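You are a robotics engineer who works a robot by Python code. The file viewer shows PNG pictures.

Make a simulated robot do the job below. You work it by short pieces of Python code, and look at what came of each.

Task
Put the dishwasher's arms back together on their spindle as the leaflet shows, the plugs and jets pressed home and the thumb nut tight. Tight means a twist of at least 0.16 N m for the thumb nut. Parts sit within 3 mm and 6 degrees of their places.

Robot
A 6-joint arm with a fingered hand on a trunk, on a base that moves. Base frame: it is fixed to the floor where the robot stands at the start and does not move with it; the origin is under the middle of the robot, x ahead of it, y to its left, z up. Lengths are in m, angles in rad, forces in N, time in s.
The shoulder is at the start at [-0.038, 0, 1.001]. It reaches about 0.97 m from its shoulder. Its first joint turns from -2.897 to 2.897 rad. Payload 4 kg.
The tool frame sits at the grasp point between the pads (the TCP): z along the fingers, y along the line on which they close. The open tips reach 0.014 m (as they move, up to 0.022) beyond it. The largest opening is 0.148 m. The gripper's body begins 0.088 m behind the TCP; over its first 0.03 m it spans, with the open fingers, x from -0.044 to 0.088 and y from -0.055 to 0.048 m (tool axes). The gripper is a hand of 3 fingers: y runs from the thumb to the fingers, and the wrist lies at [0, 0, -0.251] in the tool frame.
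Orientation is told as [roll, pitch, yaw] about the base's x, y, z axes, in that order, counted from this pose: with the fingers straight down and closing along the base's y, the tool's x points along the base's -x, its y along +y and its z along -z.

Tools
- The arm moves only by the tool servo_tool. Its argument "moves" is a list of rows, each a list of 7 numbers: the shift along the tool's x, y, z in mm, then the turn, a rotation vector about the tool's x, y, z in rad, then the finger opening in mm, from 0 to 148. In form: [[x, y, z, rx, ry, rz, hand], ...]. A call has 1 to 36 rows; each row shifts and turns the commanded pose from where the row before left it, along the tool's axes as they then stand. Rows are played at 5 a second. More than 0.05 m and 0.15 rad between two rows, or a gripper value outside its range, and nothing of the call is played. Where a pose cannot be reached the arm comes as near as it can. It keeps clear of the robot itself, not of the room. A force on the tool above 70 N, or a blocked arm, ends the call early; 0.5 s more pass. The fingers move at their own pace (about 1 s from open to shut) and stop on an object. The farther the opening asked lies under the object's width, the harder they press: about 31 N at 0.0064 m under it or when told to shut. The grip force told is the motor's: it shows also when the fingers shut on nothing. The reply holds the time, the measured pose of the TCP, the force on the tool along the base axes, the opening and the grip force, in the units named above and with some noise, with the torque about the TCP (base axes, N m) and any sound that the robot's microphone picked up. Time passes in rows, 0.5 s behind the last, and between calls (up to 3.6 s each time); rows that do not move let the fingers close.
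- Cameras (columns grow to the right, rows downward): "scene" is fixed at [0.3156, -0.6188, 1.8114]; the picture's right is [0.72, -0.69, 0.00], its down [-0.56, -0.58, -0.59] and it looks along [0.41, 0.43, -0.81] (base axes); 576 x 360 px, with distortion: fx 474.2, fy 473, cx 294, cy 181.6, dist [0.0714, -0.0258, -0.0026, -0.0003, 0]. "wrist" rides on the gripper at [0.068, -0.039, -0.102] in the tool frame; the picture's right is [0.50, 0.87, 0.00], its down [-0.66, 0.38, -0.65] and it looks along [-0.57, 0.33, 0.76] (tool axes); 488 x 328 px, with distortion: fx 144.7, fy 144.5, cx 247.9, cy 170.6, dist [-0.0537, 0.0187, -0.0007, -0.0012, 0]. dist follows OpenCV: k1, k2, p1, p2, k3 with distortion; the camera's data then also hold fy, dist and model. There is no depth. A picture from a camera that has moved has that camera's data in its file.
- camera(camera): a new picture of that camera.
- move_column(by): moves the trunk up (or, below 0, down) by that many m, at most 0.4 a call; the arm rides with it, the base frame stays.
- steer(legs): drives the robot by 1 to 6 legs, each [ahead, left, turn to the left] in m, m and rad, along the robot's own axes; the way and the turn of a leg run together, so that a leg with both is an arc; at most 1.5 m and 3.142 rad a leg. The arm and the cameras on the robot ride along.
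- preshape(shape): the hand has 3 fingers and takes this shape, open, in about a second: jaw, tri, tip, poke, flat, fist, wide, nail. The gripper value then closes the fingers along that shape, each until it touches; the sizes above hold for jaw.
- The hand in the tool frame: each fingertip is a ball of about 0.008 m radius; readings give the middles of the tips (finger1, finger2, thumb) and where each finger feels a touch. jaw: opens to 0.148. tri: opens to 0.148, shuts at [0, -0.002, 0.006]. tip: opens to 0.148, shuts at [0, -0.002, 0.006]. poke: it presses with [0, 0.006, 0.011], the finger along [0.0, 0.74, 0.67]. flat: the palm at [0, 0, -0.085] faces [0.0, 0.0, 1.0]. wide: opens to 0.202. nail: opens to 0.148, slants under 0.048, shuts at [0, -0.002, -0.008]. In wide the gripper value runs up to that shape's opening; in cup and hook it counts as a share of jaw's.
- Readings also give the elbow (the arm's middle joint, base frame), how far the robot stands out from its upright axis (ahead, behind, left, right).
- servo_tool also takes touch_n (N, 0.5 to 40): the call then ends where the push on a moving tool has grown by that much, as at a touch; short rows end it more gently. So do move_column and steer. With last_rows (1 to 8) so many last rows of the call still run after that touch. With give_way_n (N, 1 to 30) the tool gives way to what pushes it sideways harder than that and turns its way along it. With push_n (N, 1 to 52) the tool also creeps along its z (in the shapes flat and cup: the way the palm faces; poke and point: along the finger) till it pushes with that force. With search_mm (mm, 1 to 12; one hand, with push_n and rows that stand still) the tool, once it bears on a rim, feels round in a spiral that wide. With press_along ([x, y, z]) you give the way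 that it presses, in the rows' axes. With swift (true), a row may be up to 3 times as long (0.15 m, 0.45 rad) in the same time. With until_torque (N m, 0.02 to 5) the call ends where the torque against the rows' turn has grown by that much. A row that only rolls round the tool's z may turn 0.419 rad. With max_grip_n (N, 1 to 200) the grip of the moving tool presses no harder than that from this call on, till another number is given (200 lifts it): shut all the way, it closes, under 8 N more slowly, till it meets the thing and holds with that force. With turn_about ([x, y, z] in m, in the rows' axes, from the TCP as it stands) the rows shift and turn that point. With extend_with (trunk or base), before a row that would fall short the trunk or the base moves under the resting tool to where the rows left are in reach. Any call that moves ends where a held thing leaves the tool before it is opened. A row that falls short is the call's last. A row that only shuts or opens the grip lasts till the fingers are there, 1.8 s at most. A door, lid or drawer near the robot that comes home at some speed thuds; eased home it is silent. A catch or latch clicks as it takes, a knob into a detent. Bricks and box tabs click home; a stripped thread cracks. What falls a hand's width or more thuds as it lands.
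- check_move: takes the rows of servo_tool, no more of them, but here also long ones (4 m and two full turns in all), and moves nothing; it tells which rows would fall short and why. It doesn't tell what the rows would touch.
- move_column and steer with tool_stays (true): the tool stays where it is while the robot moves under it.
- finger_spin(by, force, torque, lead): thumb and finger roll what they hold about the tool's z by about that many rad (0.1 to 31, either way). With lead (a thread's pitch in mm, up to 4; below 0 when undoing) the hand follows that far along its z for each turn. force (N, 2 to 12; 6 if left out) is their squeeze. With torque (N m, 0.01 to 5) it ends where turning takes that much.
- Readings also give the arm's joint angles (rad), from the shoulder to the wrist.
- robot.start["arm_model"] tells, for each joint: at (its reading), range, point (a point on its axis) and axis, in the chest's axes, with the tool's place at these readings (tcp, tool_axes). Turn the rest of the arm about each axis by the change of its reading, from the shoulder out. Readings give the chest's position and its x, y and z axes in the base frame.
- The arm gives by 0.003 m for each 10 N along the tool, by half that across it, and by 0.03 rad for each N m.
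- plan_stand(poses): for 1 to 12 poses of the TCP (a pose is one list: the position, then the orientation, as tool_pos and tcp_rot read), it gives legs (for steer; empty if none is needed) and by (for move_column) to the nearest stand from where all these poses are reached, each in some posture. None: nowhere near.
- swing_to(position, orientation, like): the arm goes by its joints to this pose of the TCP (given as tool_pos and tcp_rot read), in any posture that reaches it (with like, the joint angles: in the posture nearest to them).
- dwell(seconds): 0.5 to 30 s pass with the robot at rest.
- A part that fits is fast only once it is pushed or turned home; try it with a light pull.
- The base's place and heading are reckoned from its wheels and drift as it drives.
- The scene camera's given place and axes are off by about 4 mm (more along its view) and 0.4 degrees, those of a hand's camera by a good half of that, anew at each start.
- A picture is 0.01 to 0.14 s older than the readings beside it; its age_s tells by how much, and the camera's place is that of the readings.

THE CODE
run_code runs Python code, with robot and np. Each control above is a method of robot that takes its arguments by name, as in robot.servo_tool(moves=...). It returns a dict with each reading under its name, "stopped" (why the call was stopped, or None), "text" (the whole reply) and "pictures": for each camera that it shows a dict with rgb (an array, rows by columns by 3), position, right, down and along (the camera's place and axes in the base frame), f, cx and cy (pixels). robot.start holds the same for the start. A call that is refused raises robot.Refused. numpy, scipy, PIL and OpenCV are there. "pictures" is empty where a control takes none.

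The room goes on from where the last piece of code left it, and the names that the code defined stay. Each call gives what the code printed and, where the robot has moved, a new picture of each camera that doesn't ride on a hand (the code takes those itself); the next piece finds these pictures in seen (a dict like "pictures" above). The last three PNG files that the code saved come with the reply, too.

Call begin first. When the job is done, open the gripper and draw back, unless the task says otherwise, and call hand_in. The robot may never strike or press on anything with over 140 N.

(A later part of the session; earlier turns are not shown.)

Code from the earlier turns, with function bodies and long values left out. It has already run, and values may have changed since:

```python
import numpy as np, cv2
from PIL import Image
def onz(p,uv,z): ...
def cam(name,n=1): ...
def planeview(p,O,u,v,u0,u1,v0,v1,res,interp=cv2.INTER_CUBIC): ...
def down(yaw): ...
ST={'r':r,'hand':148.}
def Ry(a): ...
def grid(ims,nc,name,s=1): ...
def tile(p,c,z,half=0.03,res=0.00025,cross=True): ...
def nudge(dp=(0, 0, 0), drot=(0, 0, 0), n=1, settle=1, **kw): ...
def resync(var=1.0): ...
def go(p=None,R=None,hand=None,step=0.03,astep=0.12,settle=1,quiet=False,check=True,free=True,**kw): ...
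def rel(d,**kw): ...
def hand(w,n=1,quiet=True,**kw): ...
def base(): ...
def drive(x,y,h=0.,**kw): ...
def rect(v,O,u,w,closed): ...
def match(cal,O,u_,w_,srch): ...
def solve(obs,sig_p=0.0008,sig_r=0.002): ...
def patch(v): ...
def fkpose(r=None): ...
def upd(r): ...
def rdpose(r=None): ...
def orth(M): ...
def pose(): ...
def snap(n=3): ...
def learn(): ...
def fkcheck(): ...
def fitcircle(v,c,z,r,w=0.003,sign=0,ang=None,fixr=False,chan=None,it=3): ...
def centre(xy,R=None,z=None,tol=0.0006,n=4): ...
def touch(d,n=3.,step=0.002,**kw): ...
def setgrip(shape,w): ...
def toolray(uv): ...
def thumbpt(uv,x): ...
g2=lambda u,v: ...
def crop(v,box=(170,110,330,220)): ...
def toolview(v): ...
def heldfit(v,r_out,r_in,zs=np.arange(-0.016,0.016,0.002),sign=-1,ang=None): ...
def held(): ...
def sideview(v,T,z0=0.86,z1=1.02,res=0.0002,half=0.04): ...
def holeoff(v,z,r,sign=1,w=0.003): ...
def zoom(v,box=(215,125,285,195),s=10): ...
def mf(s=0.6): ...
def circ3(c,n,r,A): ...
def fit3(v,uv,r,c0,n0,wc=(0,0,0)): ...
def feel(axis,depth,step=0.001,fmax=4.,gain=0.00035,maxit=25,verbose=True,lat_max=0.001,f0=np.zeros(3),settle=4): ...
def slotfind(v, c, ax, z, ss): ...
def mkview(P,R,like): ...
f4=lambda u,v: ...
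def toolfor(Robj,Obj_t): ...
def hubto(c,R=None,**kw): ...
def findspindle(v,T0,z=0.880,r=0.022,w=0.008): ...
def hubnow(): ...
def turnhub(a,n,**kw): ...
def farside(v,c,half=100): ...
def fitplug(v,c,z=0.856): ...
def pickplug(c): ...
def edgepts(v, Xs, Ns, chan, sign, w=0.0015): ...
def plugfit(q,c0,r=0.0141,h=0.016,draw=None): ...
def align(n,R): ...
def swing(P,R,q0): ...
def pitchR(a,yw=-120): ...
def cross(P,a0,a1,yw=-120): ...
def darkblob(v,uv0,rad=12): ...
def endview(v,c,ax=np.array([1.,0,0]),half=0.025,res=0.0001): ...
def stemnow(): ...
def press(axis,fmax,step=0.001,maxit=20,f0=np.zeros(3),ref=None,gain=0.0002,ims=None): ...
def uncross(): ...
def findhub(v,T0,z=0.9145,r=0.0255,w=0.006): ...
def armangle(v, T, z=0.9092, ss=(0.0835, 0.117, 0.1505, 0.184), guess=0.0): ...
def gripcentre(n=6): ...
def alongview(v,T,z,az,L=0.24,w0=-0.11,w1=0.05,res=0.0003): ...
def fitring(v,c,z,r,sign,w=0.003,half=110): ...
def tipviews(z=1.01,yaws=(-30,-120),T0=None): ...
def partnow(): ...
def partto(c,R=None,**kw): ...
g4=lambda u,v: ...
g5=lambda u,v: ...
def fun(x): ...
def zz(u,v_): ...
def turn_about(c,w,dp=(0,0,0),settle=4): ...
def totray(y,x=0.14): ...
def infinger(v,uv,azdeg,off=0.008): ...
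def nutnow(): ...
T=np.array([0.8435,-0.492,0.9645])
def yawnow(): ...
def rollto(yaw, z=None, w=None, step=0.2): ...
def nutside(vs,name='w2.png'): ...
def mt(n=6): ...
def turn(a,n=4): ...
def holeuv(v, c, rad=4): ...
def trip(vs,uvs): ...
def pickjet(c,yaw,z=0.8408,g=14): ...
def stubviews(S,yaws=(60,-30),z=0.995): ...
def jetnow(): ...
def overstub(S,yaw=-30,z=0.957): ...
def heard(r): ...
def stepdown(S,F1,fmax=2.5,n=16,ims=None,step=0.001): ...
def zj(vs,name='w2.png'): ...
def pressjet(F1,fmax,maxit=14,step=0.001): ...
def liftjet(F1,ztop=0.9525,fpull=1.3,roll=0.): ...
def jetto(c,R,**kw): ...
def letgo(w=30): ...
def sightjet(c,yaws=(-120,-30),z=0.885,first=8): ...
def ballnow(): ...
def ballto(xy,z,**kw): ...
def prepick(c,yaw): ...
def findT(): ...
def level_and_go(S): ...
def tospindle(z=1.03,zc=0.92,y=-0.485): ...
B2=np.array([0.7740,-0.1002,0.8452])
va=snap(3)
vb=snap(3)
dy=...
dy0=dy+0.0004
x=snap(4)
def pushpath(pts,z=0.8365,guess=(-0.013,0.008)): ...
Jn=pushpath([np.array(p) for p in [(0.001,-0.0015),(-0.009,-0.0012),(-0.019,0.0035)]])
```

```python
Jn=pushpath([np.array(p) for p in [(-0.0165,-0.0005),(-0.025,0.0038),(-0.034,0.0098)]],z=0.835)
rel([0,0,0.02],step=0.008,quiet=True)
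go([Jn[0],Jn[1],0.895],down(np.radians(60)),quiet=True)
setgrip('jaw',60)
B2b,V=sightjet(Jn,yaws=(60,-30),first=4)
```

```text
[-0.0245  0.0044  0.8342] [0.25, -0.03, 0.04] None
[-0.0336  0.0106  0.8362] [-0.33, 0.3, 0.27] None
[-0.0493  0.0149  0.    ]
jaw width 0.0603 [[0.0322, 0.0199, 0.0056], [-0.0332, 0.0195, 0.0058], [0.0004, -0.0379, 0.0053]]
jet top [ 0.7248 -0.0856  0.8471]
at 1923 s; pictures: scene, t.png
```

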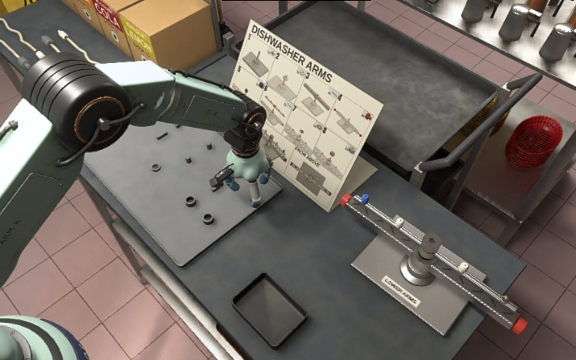

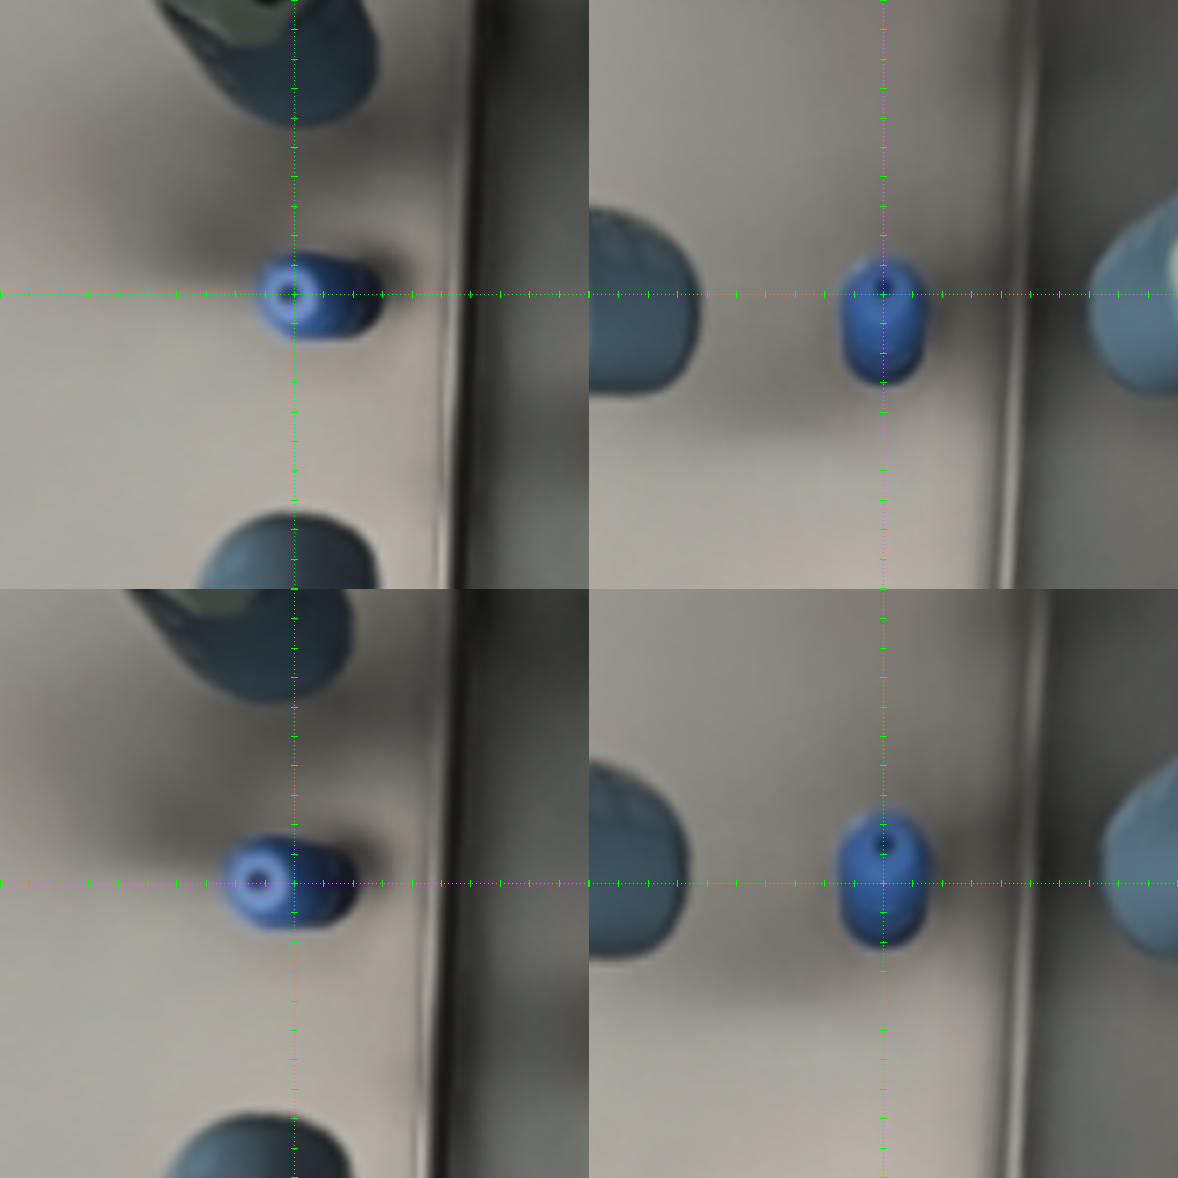

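```python
c=prepick(B2b,-62)
jet_t,vj=pickjet(c,-62); print(jet_t)
```

```text
jaw width 0.0292 [[0.019, 0.0103, 0.0055], [-0.019, 0.0106, 0.006], [0.0, -0.0213, 0.0055]]
[ 0.724  -0.0864  0.8648] [ 0.7253 -0.0856  0.8452]
at [ 0.7256 -0.0851  0.8419] [0.05, -0.15, 0.06]
(0.0133, 3.7, [[0.007, 0.0037, 0.0054], [-0.0065, 0.0038, 0.0062], [0.0002, -0.0082, 0.0062]])
clock=1934.1 tool_pos=[0.7256, -0.086, 0.8403] tcp_rot=[0.002, 0.003, -1.082] wrist_force=[-0.3, 1.0, 0.3] mean force=[0.0, 0.12, -0.23] wrist_torque=[0.0, 0.02, 0.02] width=0.0141 gripper_force=14.1 | stopped: None
   > touch: [[0.0065, 0.0041, 0.0047], [-0.0074, 0.0047, 0.0052], [-0.0001, -0.0077, 0.0047]]
(0.014, 13.8, [[0.0072, 0.0037, 0.0048], [-0.0057, 0.0035, 0.005], [0.0001, -0.0083, 0.0056]])
  grip centre [ 0.49 -0.11] r 7.82 z [5.1 5.1 4.8]
top hole in tool [-0.0015  0.0004 -0.0033]
[ 0.0005 -0.0001  0.0179]
at 1940 s; pictures: scene, w2.png
```

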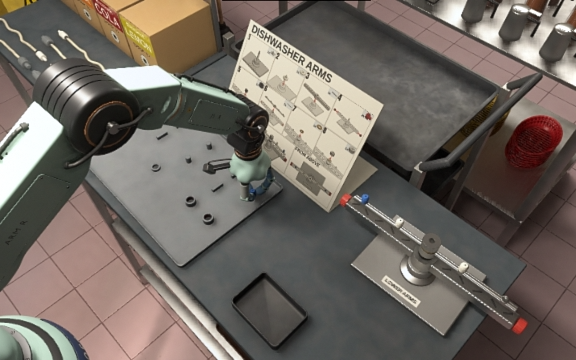

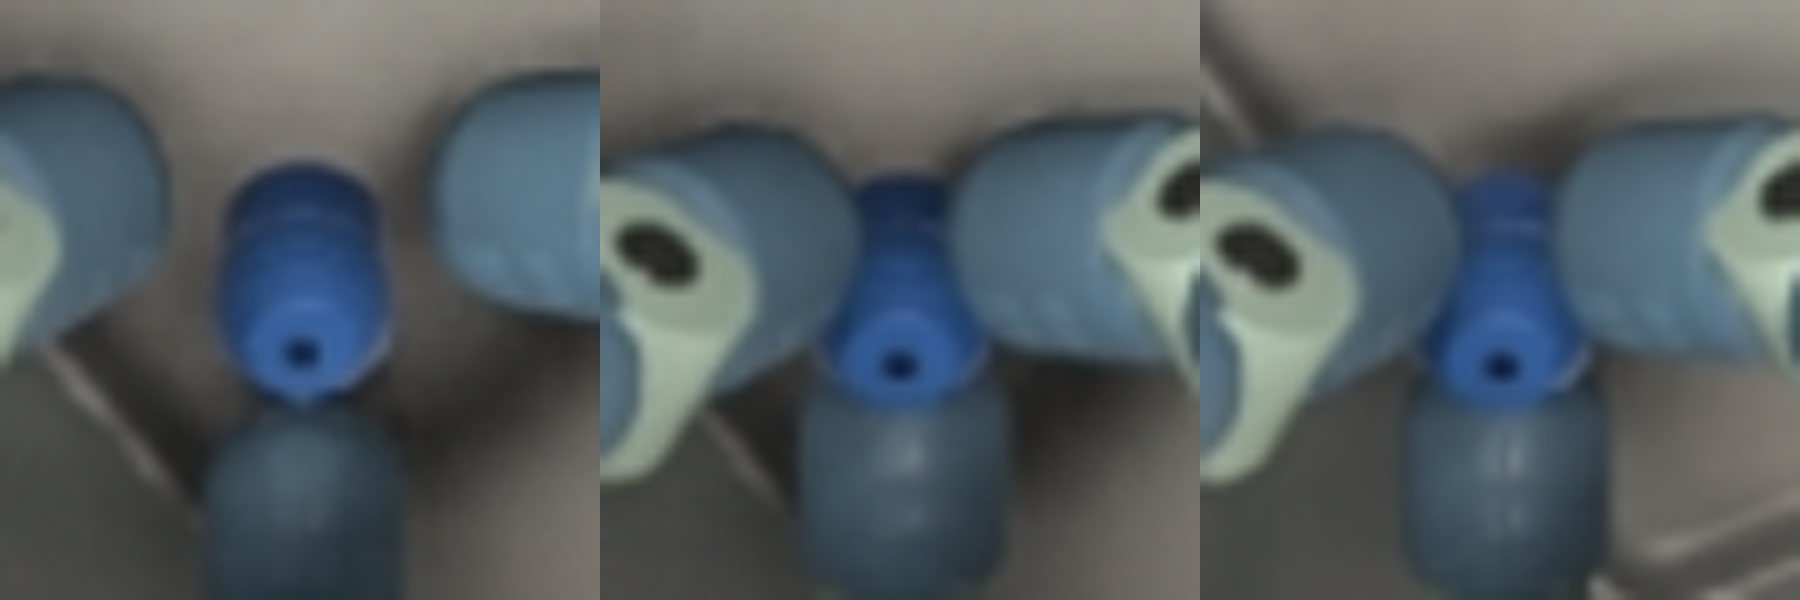

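```python
jet_t=np.array([0.0002,0.0,0.0172])
rel([0,0,0.05],step=0.015,quiet=True)
tospindle(y=-0.495); print(held())
X,v0=findT(); T[:2]=X[:2]-[0.0006,0]
azr=np.radians(91.3); er=np.array([np.cos(azr),np.sin(azr),0])
S=T-0.165*er
V=stubviews(S,yaws=(-120,-30),z=0.998); print(S)
```

```text
dt 4.4 base [0.1713, -0.5103, 0.0] [0.521, 0.26, 0.349, 0.26] [-0.309, 0.008]
clock=1947.8 tool_pos=[0.6346, -0.514, 0.9196] tcp_rot=[0.0, -0.003, -1.049] wrist_force=[0.6, -0.1, 0.4] wrist_torque=[0.02, 0.02, -0.01] width=0.0141 gripper_force=13.6 | stopped: None
   > touch: [[0.007, 0.0047, 0.0046], [-0.0065, 0.005, 0.005], [0.0004, -0.0079, 0.0053]]
(0.0142, 13.6, [[0.0069, 0.0047, 0.0047], [-0.0058, 0.0054, 0.005], [0.0004, -0.0078, 0.0055]])
[ 0.8496 -0.4917  0.9675] 0.018 0.00021021419156739413
(array([ 0.8538, -0.6577,  0.9435]), 0.007, 0.0003664470609804336)
(array([ 0.8552, -0.6579,  0.9435]), 0.007, 0.0004100481316552081)
[ 0.8528 -0.6567  0.9645]
at 1962 s; pictures: scene, w.png, t.png
```

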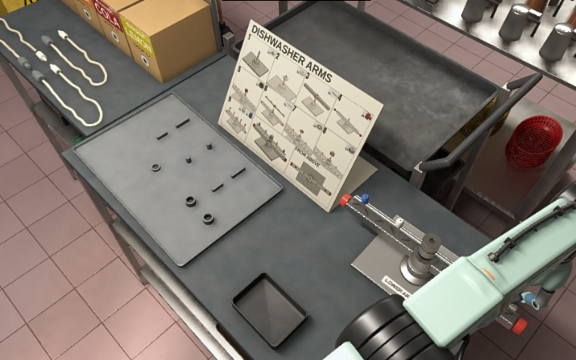

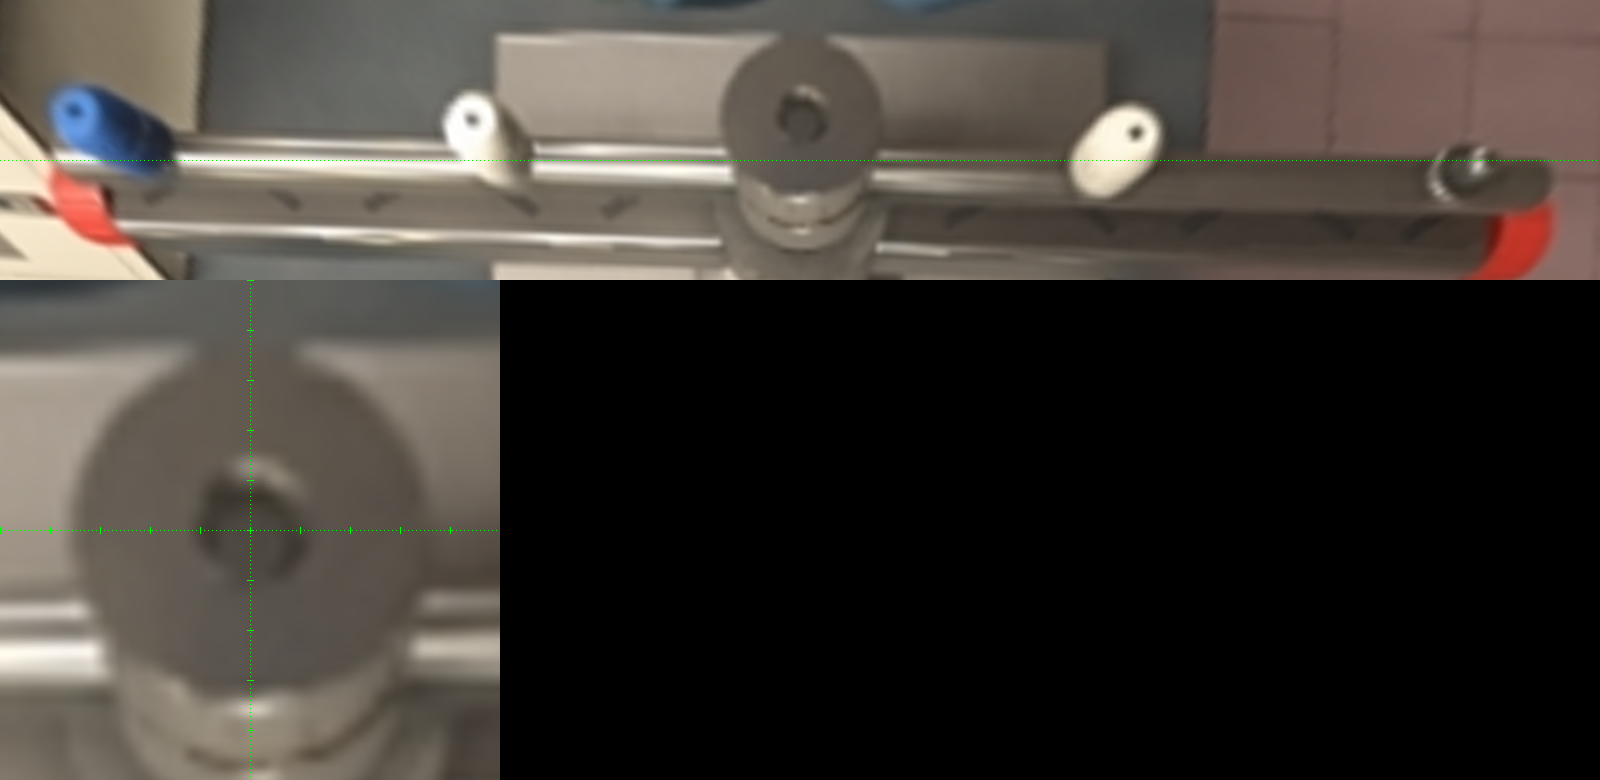

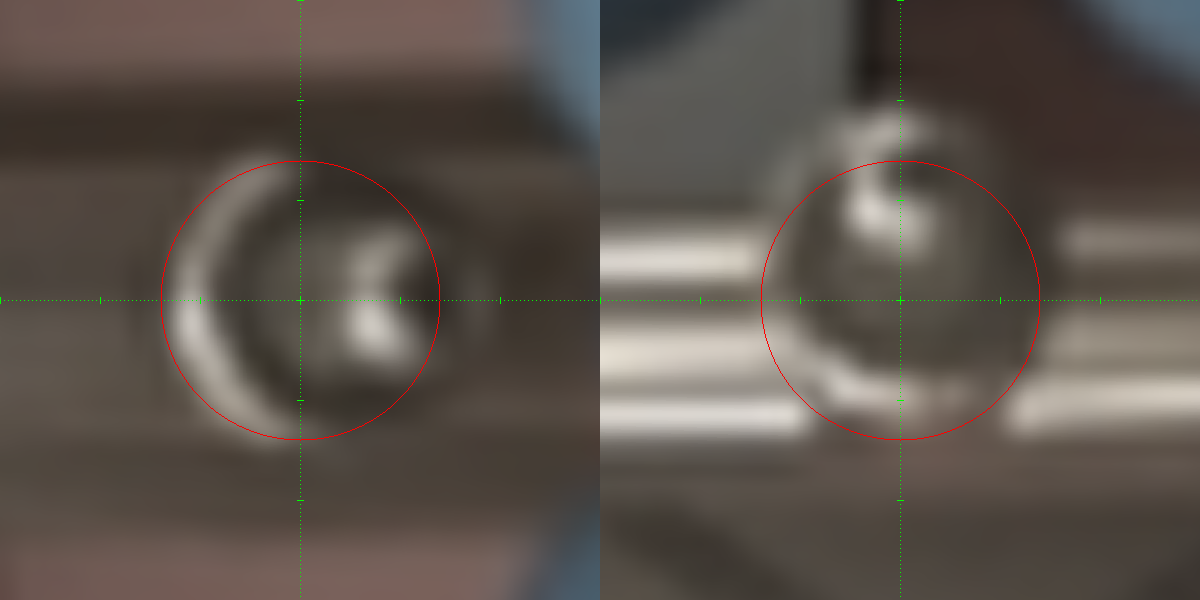

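```python
S=np.array([0.8535,-0.6577,0.9435])
overstub(S); F1=mf(1.5); va=snap(3)
stepdown(S,F1,fmax=1.5,n=17); vb=snap(3); zj([va,vb])
```

```text
over [ 0.853  -0.6574  0.957 ]
[ 853.4 -656.7  957.3] [-0.  -0.3 -0.1] 0.014 []
[ 853.9 -657.6  955.5] [ 0.1  0.  -0.1] 0.014 []
[ 853.6 -657.5  954.8] [-0.2  0.1 -0.1] 0.0141 []
[ 853.3 -657.5  953.4] [0.4 0.1 0.1] 0.0141 []
[ 853.8 -657.6  952.7] [-0.2  0.1 -0.2] 0.0141 []
[ 853.4 -657.6  950.9] [ 0.3 -0.1  0.1] 0.014 []
[ 853.3 -657.6  950.2] [ 0.3 -0.  -0.2] 0.0141 []
[ 853.3 -657.6  950.2] [0.2 0.2 0.1] 0.0141 []
[ 853.8 -657.7  950.2] [ 0.1 -0.2  0. ] 0.0142 []
[ 853.6 -657.7  948.1] [0.1 0.2 0.4] 0.0142 []
[ 853.1 -657.6  946. ] [-0.2 -0.   0.8] 0.0142 []
[ 854.2 -657.7  945.5] [0.  1.1 0.1] 0.0142 []
[ 854.3 -657.8  944.9] [0.  0.8 0.7] 0.0142 []
[ 854.5 -657.9  943.3] [-0.2  1.   0.6] 0.0142 []
[ 854.6 -657.2  943.1] [0.1 0.5 0.3] 0.0142 []
[ 854.2 -657.2  942.5] [0.2 0.2 1.2] 0.0142 []
[ 853.5 -657.   941.1] [0.1 0.1 2. ] 0.0142 []
at 1985 s; pictures: scene, w2.png
```

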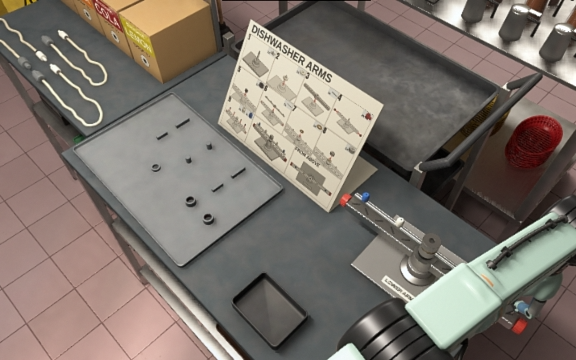

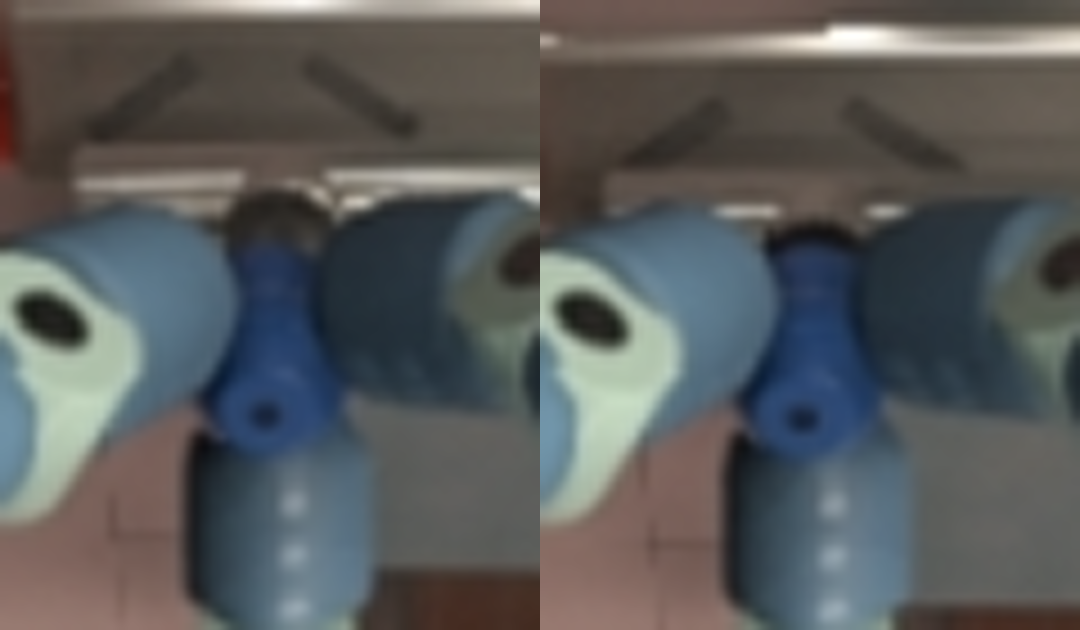

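```python
r=turn_about(jetnow()+[0,0,0.002],[np.radians(1.5),0,0],dp=(0,0.0005,0)); print(jetnow(),np.array(r['mean force'])-F1)
for d in [(0,0.7,0),(0,0,-0.7),(0,0.7,0),(0,-1,0),(0,-1,0),(0,-1,0),(0,1,0)]:
    F=np.array(ST['r']['mean force'])-F1
    if F[2]<0.9 and d[2]==0 and jetnow()[2]<0.941: break
    r=nudge(np.array(d)*0.001,settle=4); print(d,np.round(jetnow()*1000,1),np.round(np.array(r['mean force'])-F1,1),heard(r))
resync(); vc=snap(3); zj([va,vb,vc])
```

```text
[ 0.8544 -0.6565  0.9406] [-0.24  2.15  0.15]
at 1987 s; pictures: scene, w2.png
```

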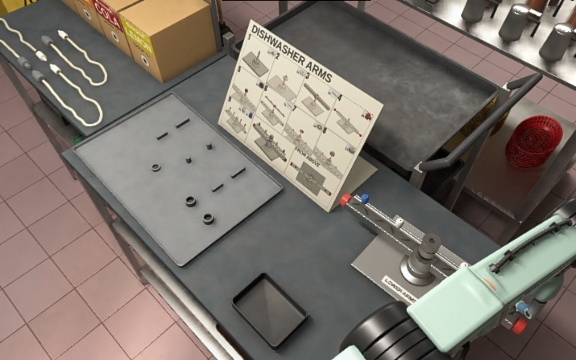

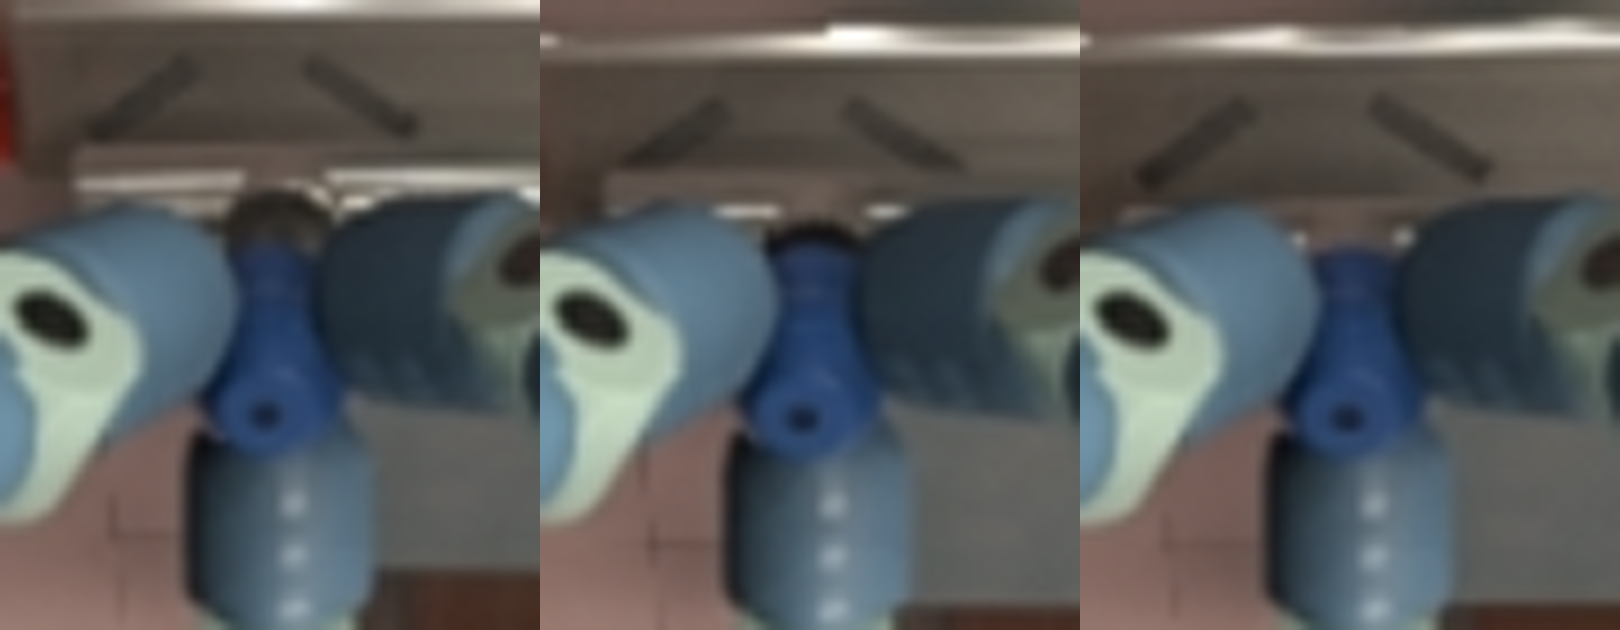

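```python
print(heard(r))
r=pressjet(F1,6.5)
vd=snap(3); zj([vb,vc,vd])
```

```text
['heard: snap']
[ 854.2 -656.   940. ] [0.2 1.9 0.3] 0.0142 14.3 [0.0051 0.005  0.0053] [] None
[ 853.7 -656.   937.9] [0.5 0.3 0.5] 0.0142 13.8 [0.0046 0.0057 0.005 ] [] None
[ 853.9 -656.   937.2] [-0.2 -0.2  0.3] 0.0142 14.1 [0.0053 0.0047 0.0054] [] None
[ 853.8 -656.   936.5] [ 0.  -0.1  0.4] 0.0142 14.4 [0.0049 0.0058 0.0049] [] None
[ 853.2 -656.1  935.5] [ 0.  -1.   0.4] 0.0145 13.2 [0.0052 0.0048 0.0047] [] None
[ 853.4 -655.9  935.6] [-0.1 -0.6  1.3] 0.0145 13.7 [0.0051 0.0047 0.0039] [] None
[ 853.5 -656.   934.6] [ 0.2 -0.6  2.5] 0.0146 14.2 [0.0051 0.0051 0.0054] [] None
[ 853.5 -655.9  932.8] [-0.1  0.8  2.8] 0.0146 14.4 [0.0047 0.0045 0.0049] [] None
[ 852.9 -656.   931.5] [0.1 0.4 3.9] 0.0145 13.6 [0.0046 0.0053 0.005 ] [] None
[ 852.5 -655.8  931.3] [ 0.3 -0.3  5.1] 0.0146 13.8 [0.0048 0.0045 0.0047] [] None
[ 852.5 -655.8  931.3] [ 0.1 -0.4  5.1] 0.0146 14.1 [0.0051 0.0056 0.0058] [] None
[ 853.4 -655.4  930.8] [0.1 0.7 5.4] 0.0146 14.5 [0.0051 0.005  0.0045] [] None
[ 854.3 -656.7  931.6] [0.1 0.4 5.8] 0.0146 14.1 [0.0057 0.0048 0.0054] [] None
[ 854.  -657.3  930.2] [-0.4 -1.6  7.4] 0.0147 14.2 [0.0055 0.0054 0.0049] [] None
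at 2000 s; pictures: scene, w2.png
```

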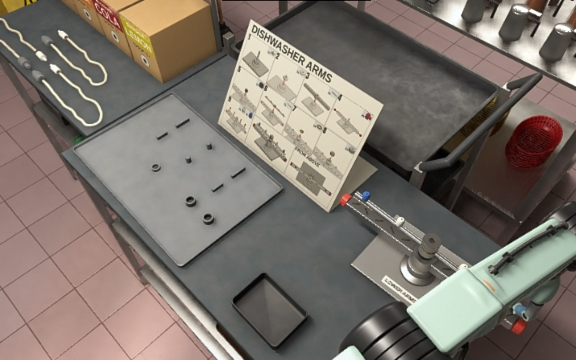

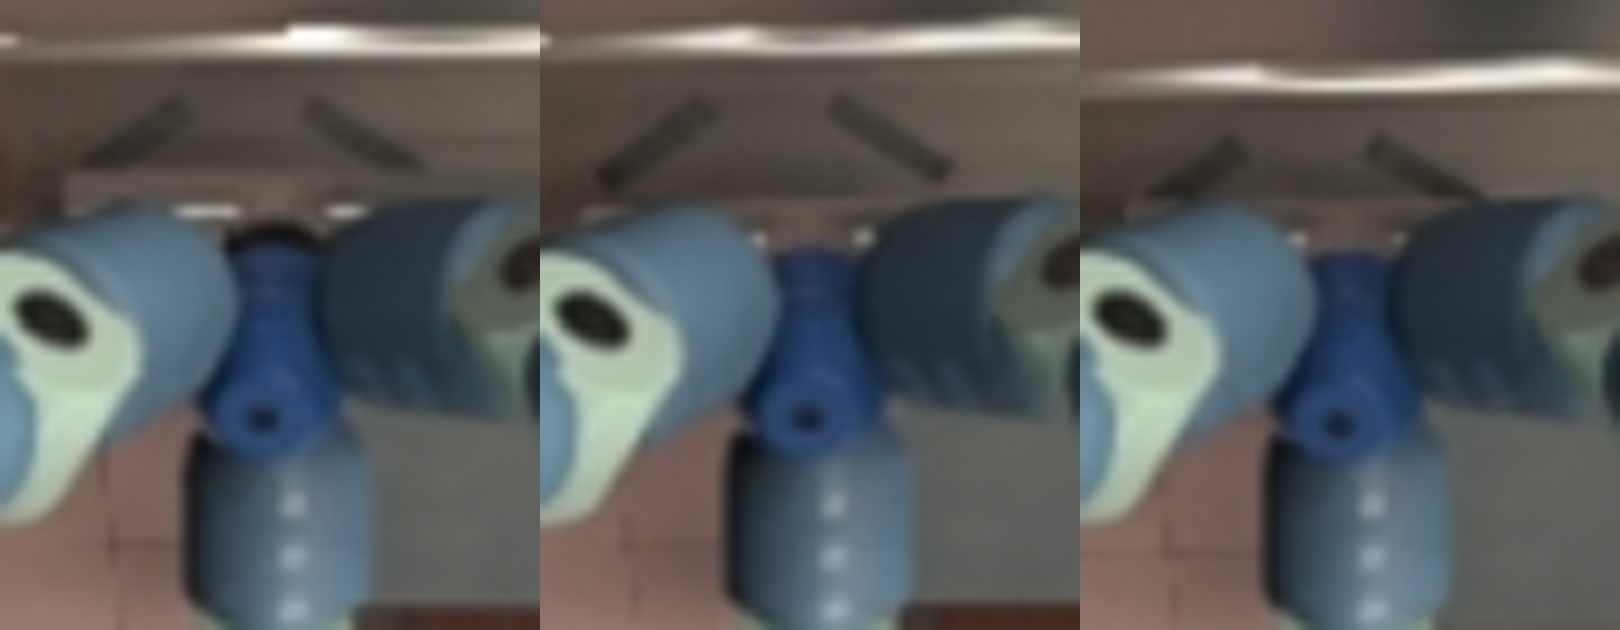

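```python
liftjet(F1,ztop=0.9535,fpull=1.3,roll=-0.9)
level_and_go(np.array([0.8537,-0.6563]))
```

```text
[ 853.9 -657.4  931.4] [-0.1  1.2  6.4] 0.0147 [0.039, 0.019, -0.521] []
[ 853.3 -657.2  931.4] [0.1 0.4 3.6] 0.0147 [0.039, 0.019, -0.521] []
[ 854.2 -656.8  932.9] [ 0.1 -0.2  2.4] 0.0147 [0.028, 0.014, -0.521] []
[ 854.1 -656.4  934.7] [-0.4 -0.1  1.3] 0.0146 [0.037, 0.019, -0.522] []
[ 854.1 -656.3  937.6] [-0.1  0.4 -0.2] 0.0146 [0.037, 0.019, -0.522] []
[ 853.6 -656.9  938.5] [0.2 0.7 0.5] 0.0146 [0.027, 0.013, -0.522] []
[ 853.7 -657.1  940.6] [-0.1  0.7 -0.3] 0.0145 [0.013, 0.006, -0.521] []
[ 853.  -655.4  942.1] [-0.1 -0.1 -0.3] 0.0145 [0.002, 0.002, -0.522] []
[ 852.8 -654.2  943.8] [-0.1 -0.6 -0.2] 0.0145 [-0.001, -0.007, -0.523] []
[ 853.  -655.9  945.9] [-0.2  0.2  0.1] 0.0144 [-0.011, -0.002, -0.521] []
[ 853.9 -654.8  946.9] [-0.2  0.1  0. ] 0.0144 [-0.022, -0.012, -0.522] []
[ 854.4 -655.2  949.4] [-0.2  1.7 -1. ] 0.0144 [-0.025, -0.019, -0.522] []
[ 853.3 -654.2  950.2] [-0.1  2.4 -2.4] 0.0144 [-0.036, -0.022, -0.522] []
[ 0.8542 -0.6558  0.9467] [0.07, 2.49, -0.63]
(0.0303, 0.0, None) [-0.3, 0.7, -0.5]
at 2023 s; pictures: scene, w.png, w2.png
```

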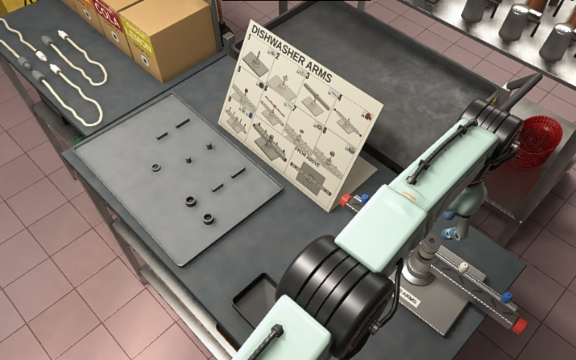

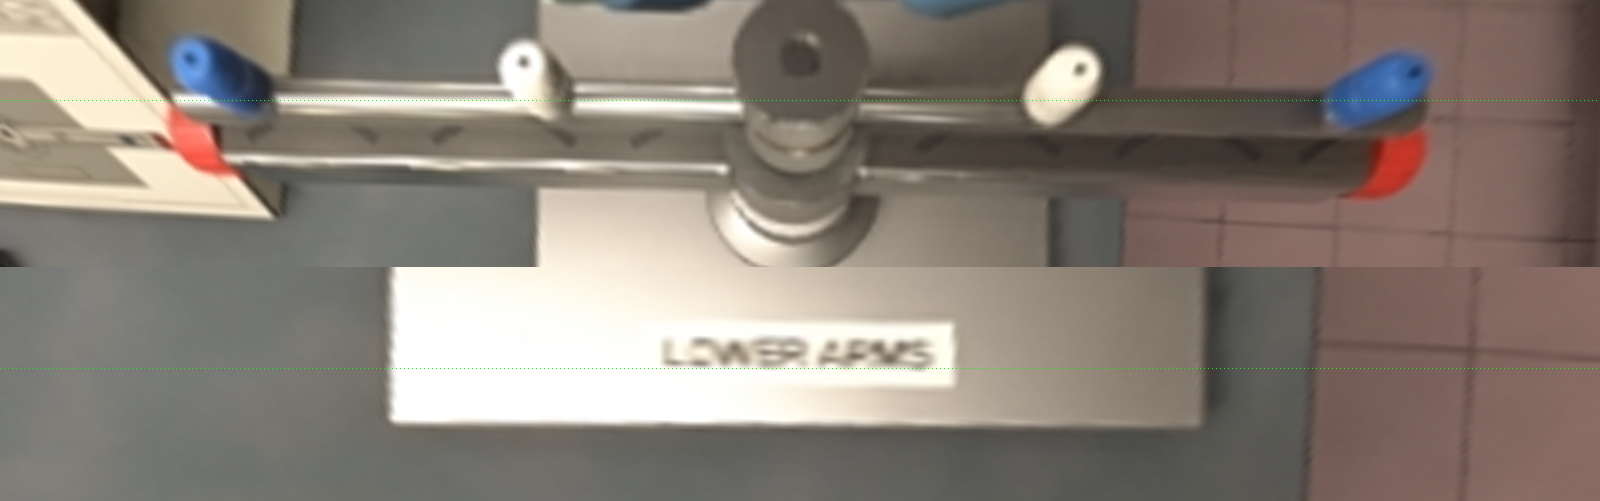

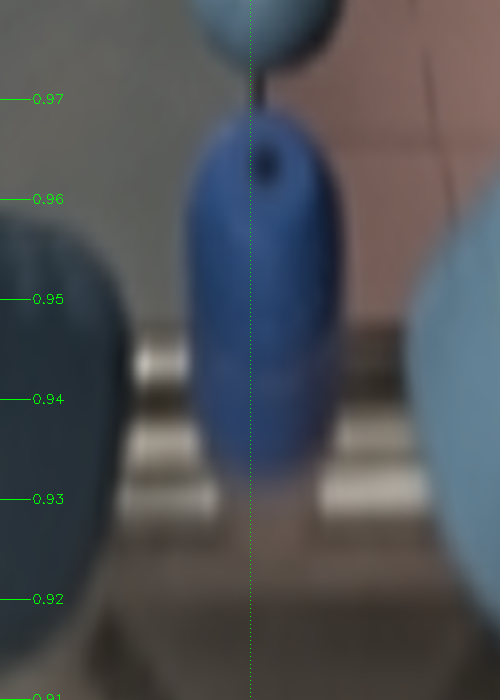

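```python
hand(70,1,max_grip_n=14)
azr=np.radians(91.5); er=np.array([np.cos(azr),np.sin(azr),0])
ims=[];tops=[]
for d in (-0.165,-0.075,0.075,0.165):
    c=T+d*er; c[2]=0.965; Vs=[]
    yaws=(-30,-120) if d<0 else (-30,60)
    for yw in (yaws if len(tops)%2==0 else yaws[::-1]):
        go([c[0],c[1],1.015],down(np.radians(yw)),step=0.025,quiet=True,settle=3); Vs.append(snap(5))
    X=trip(Vs,[holeuv(v,c,3) for v in Vs]); tops.append(X); print(d,X,np.round((X-c)*1000,1))
    ims+=[sideview(v,X,0.915,0.98,0.00012,0.02) for v in Vs]
grid(ims,4,'w2.png')
```

```text
-0.165 [ 0.8531 -0.6566  0.967 ] [-0.2  0.1  2. ]
-0.075 [ 0.8505 -0.5663  0.9654] [-0.5  0.4  0.4]
0.075 [ 0.8474 -0.4166  0.9642] [ 0.3  0.1 -0.8]
0.165 [ 0.8451 -0.3264  0.9647] [ 0.4  0.4 -0.3]
at 2045 s; pictures: scene, w2.png
```

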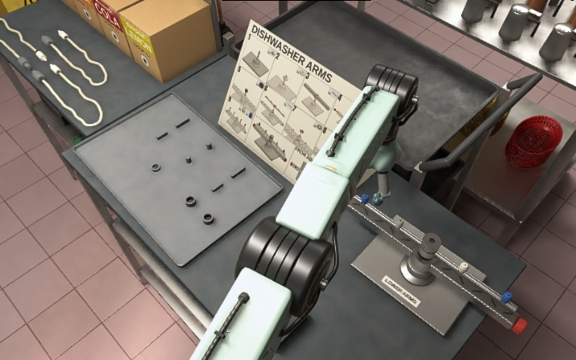

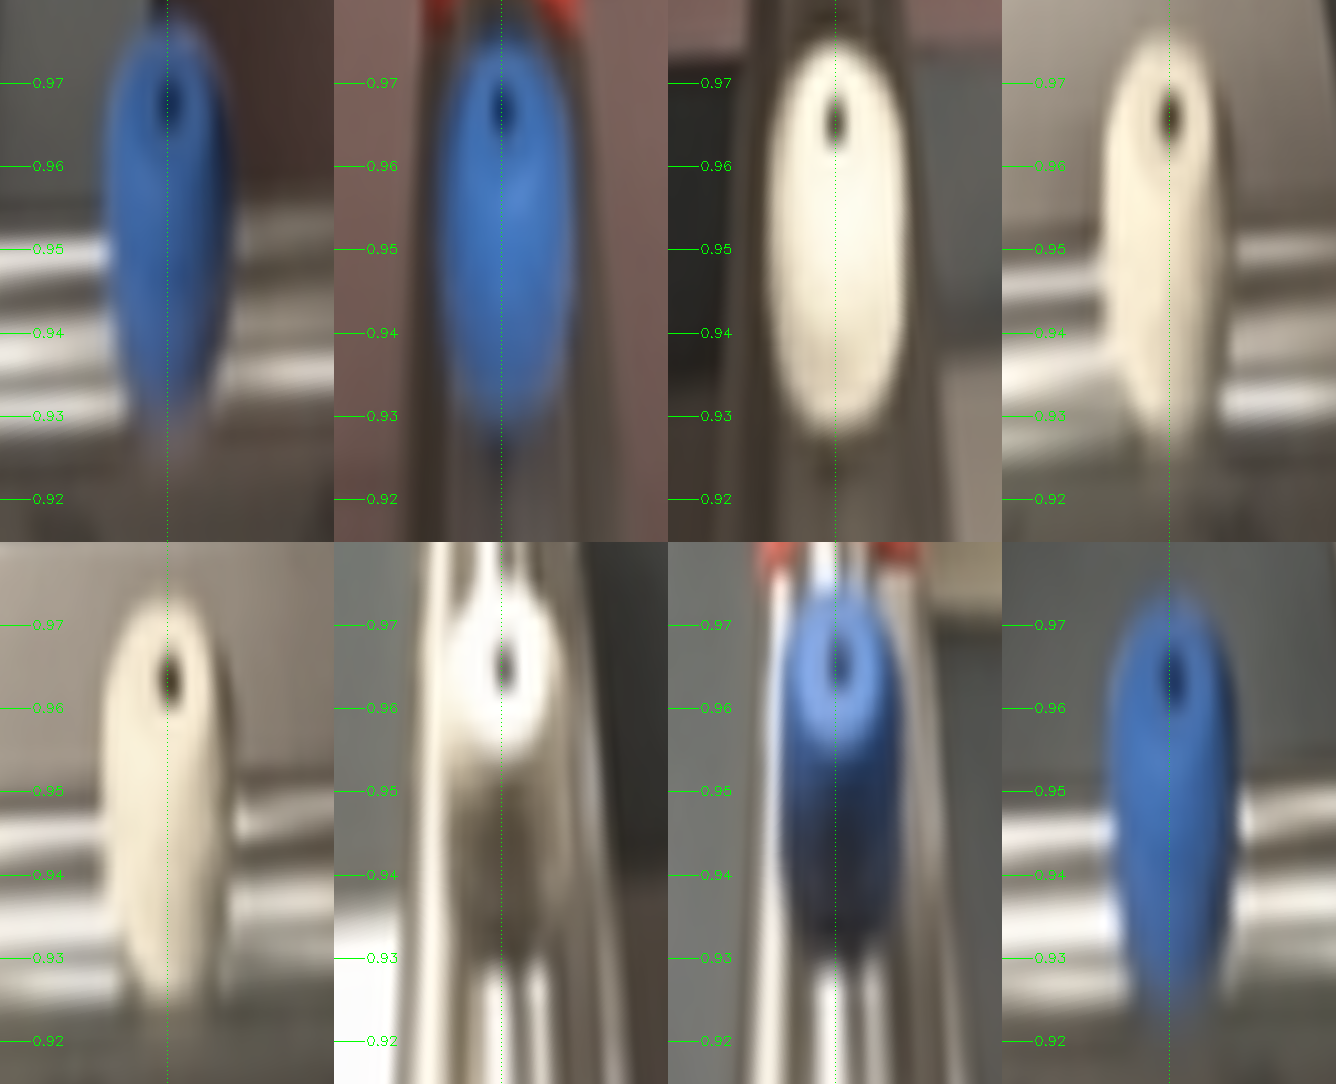

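```python
Tc=np.mean(tops,0); print(Tc); T[:2]=Tc[:2]
go([T[0],T[1],1.015],down(np.radians(-25)),step=0.025,quiet=True)
setgrip('jaw',50)
r=go([T[0],T[1],0.9662],down(np.radians(-25)),step=0.003,settle=3,touch_n=3,quiet=True); print(pose()[0])
assert not r['stopped']
Q0,Fq0=mt(10); print(Q0,Fq0)
r=hand(0,3,max_grip_n=8); print(held())
r=hand(0,3,max_grip_n=22); print(held(),mt(6))
for i in range(8):
    r=upd(robot.servo_tool(moves=[[0,0,0,0,0,0.025,0.]]+[[0,0,0,0,0,0,0.]]*2))
    Q,F=mt(6); print(round(np.degrees(ST['r']['tcp_rot'][2]),1),np.round(Q-Q0,3),np.round(F-Fq0,1),heard(r))
    if (Q-Q0)[2]>0.22: break
Q,F=mt(8); print('held torque',Q-Q0)
r=hand(52,3); print(held()); resync()
rel([0,0,0.06],step=0.008,quiet=True)
```

```text
[ 0.849  -0.4915  0.9653]
jaw width 0.0502 [[0.0286, 0.0163, 0.0063], [-0.0293, 0.0174, 0.006], [0.0004, -0.0329, 0.005]]
[ 0.8503 -0.4916  0.9687]
[0.002 0.01  0.003] [ 0.105  0.039 -0.081]
(0.0313, 5.2, [[0.0164, 0.0086, 0.0057], [-0.0152, 0.0086, 0.0059], [0.0014, -0.0168, 0.005]])
(0.0313, 22.5, [[0.0158, 0.0089, 0.0064], [-0.0149, 0.0081, 0.0063], [0.0013, -0.0171, 0.0049]]) (array([ 0.025 , -0.0117,  0.0733]), array([-0.105 ,  0.6067,  0.0567]))
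-26.0 [ 0.01  -0.005  0.174] [-0.2 -0.5  0.1] []
-27.3 [ 0.008 -0.012  0.285] [ 1.4 -1.9  0.5] []
held torque [-0.0083  0.0088  0.2945]
(0.0513, 0.1, None)
at 2079 s; pictures: scene
```

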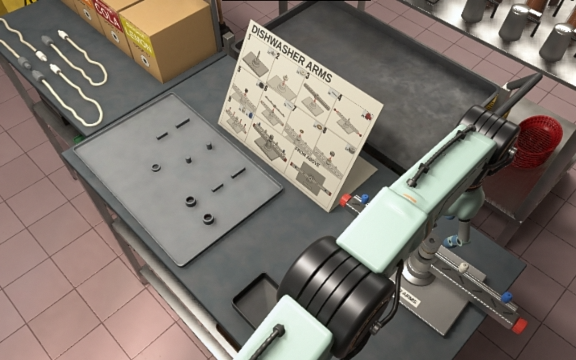

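```python
go([T[0],T[1],1.05],down(np.radians(-28.5)),hand=140,quiet=True,settle=3); v=snap(5)
a=alongview(v,T,0.90,91.8,L=0.25,w0=-0.11,w1=0.07); c=alongview(v,T,0.826,91.8,L=0.25,w0=-0.11,w1=-0.04)
Image.fromarray(np.vstack([a,c])).save('w.png')
go([0.68,T[1],1.05],down(np.radians(-30)),quiet=True)
go([0.68,T[1],0.93],Ry(np.radians(-18))@down(np.radians(-30)),quiet=True,settle=3); vs=snap(5)
ax=np.array([np.cos(np.radians(91.5)),np.sin(np.radians(91.5)),0])
im=planeview(vs,np.array([T[0],T[1],0]),-ax,np.array([0,0,1.]),-0.24,0.24,0.80,1.0,0.0003)
Image.fromarray(im).save('w2.png')
go([0.62,T[1],1.03],down(np.radians(-60)),quiet=True)
drive(-0.02,-0.30)
s=cam('scene',5)
Image.fromarray(s['rgb']).resize((1728,1080),Image.LANCZOS).save('s.png')
```

```text
dt 2.3 base [-0.0245, -0.2995, -0.011] [0.534, 0.26, 0.352, 0.26] [-0.308, 0.008]
clock=2087.7 tool_pos=[0.4278, -0.2814, 1.0297] tcp_rot=[0.004, -0.005, -1.058] wrist_force=[0.1, 0.7, 0.5] wrist_torque=[-0.03, 0.01, 0.0] width=0.1393 gripper_force=0.1 | stopped: None
at 2088 s; pictures: scene, w.png, w2.png, s.png
```

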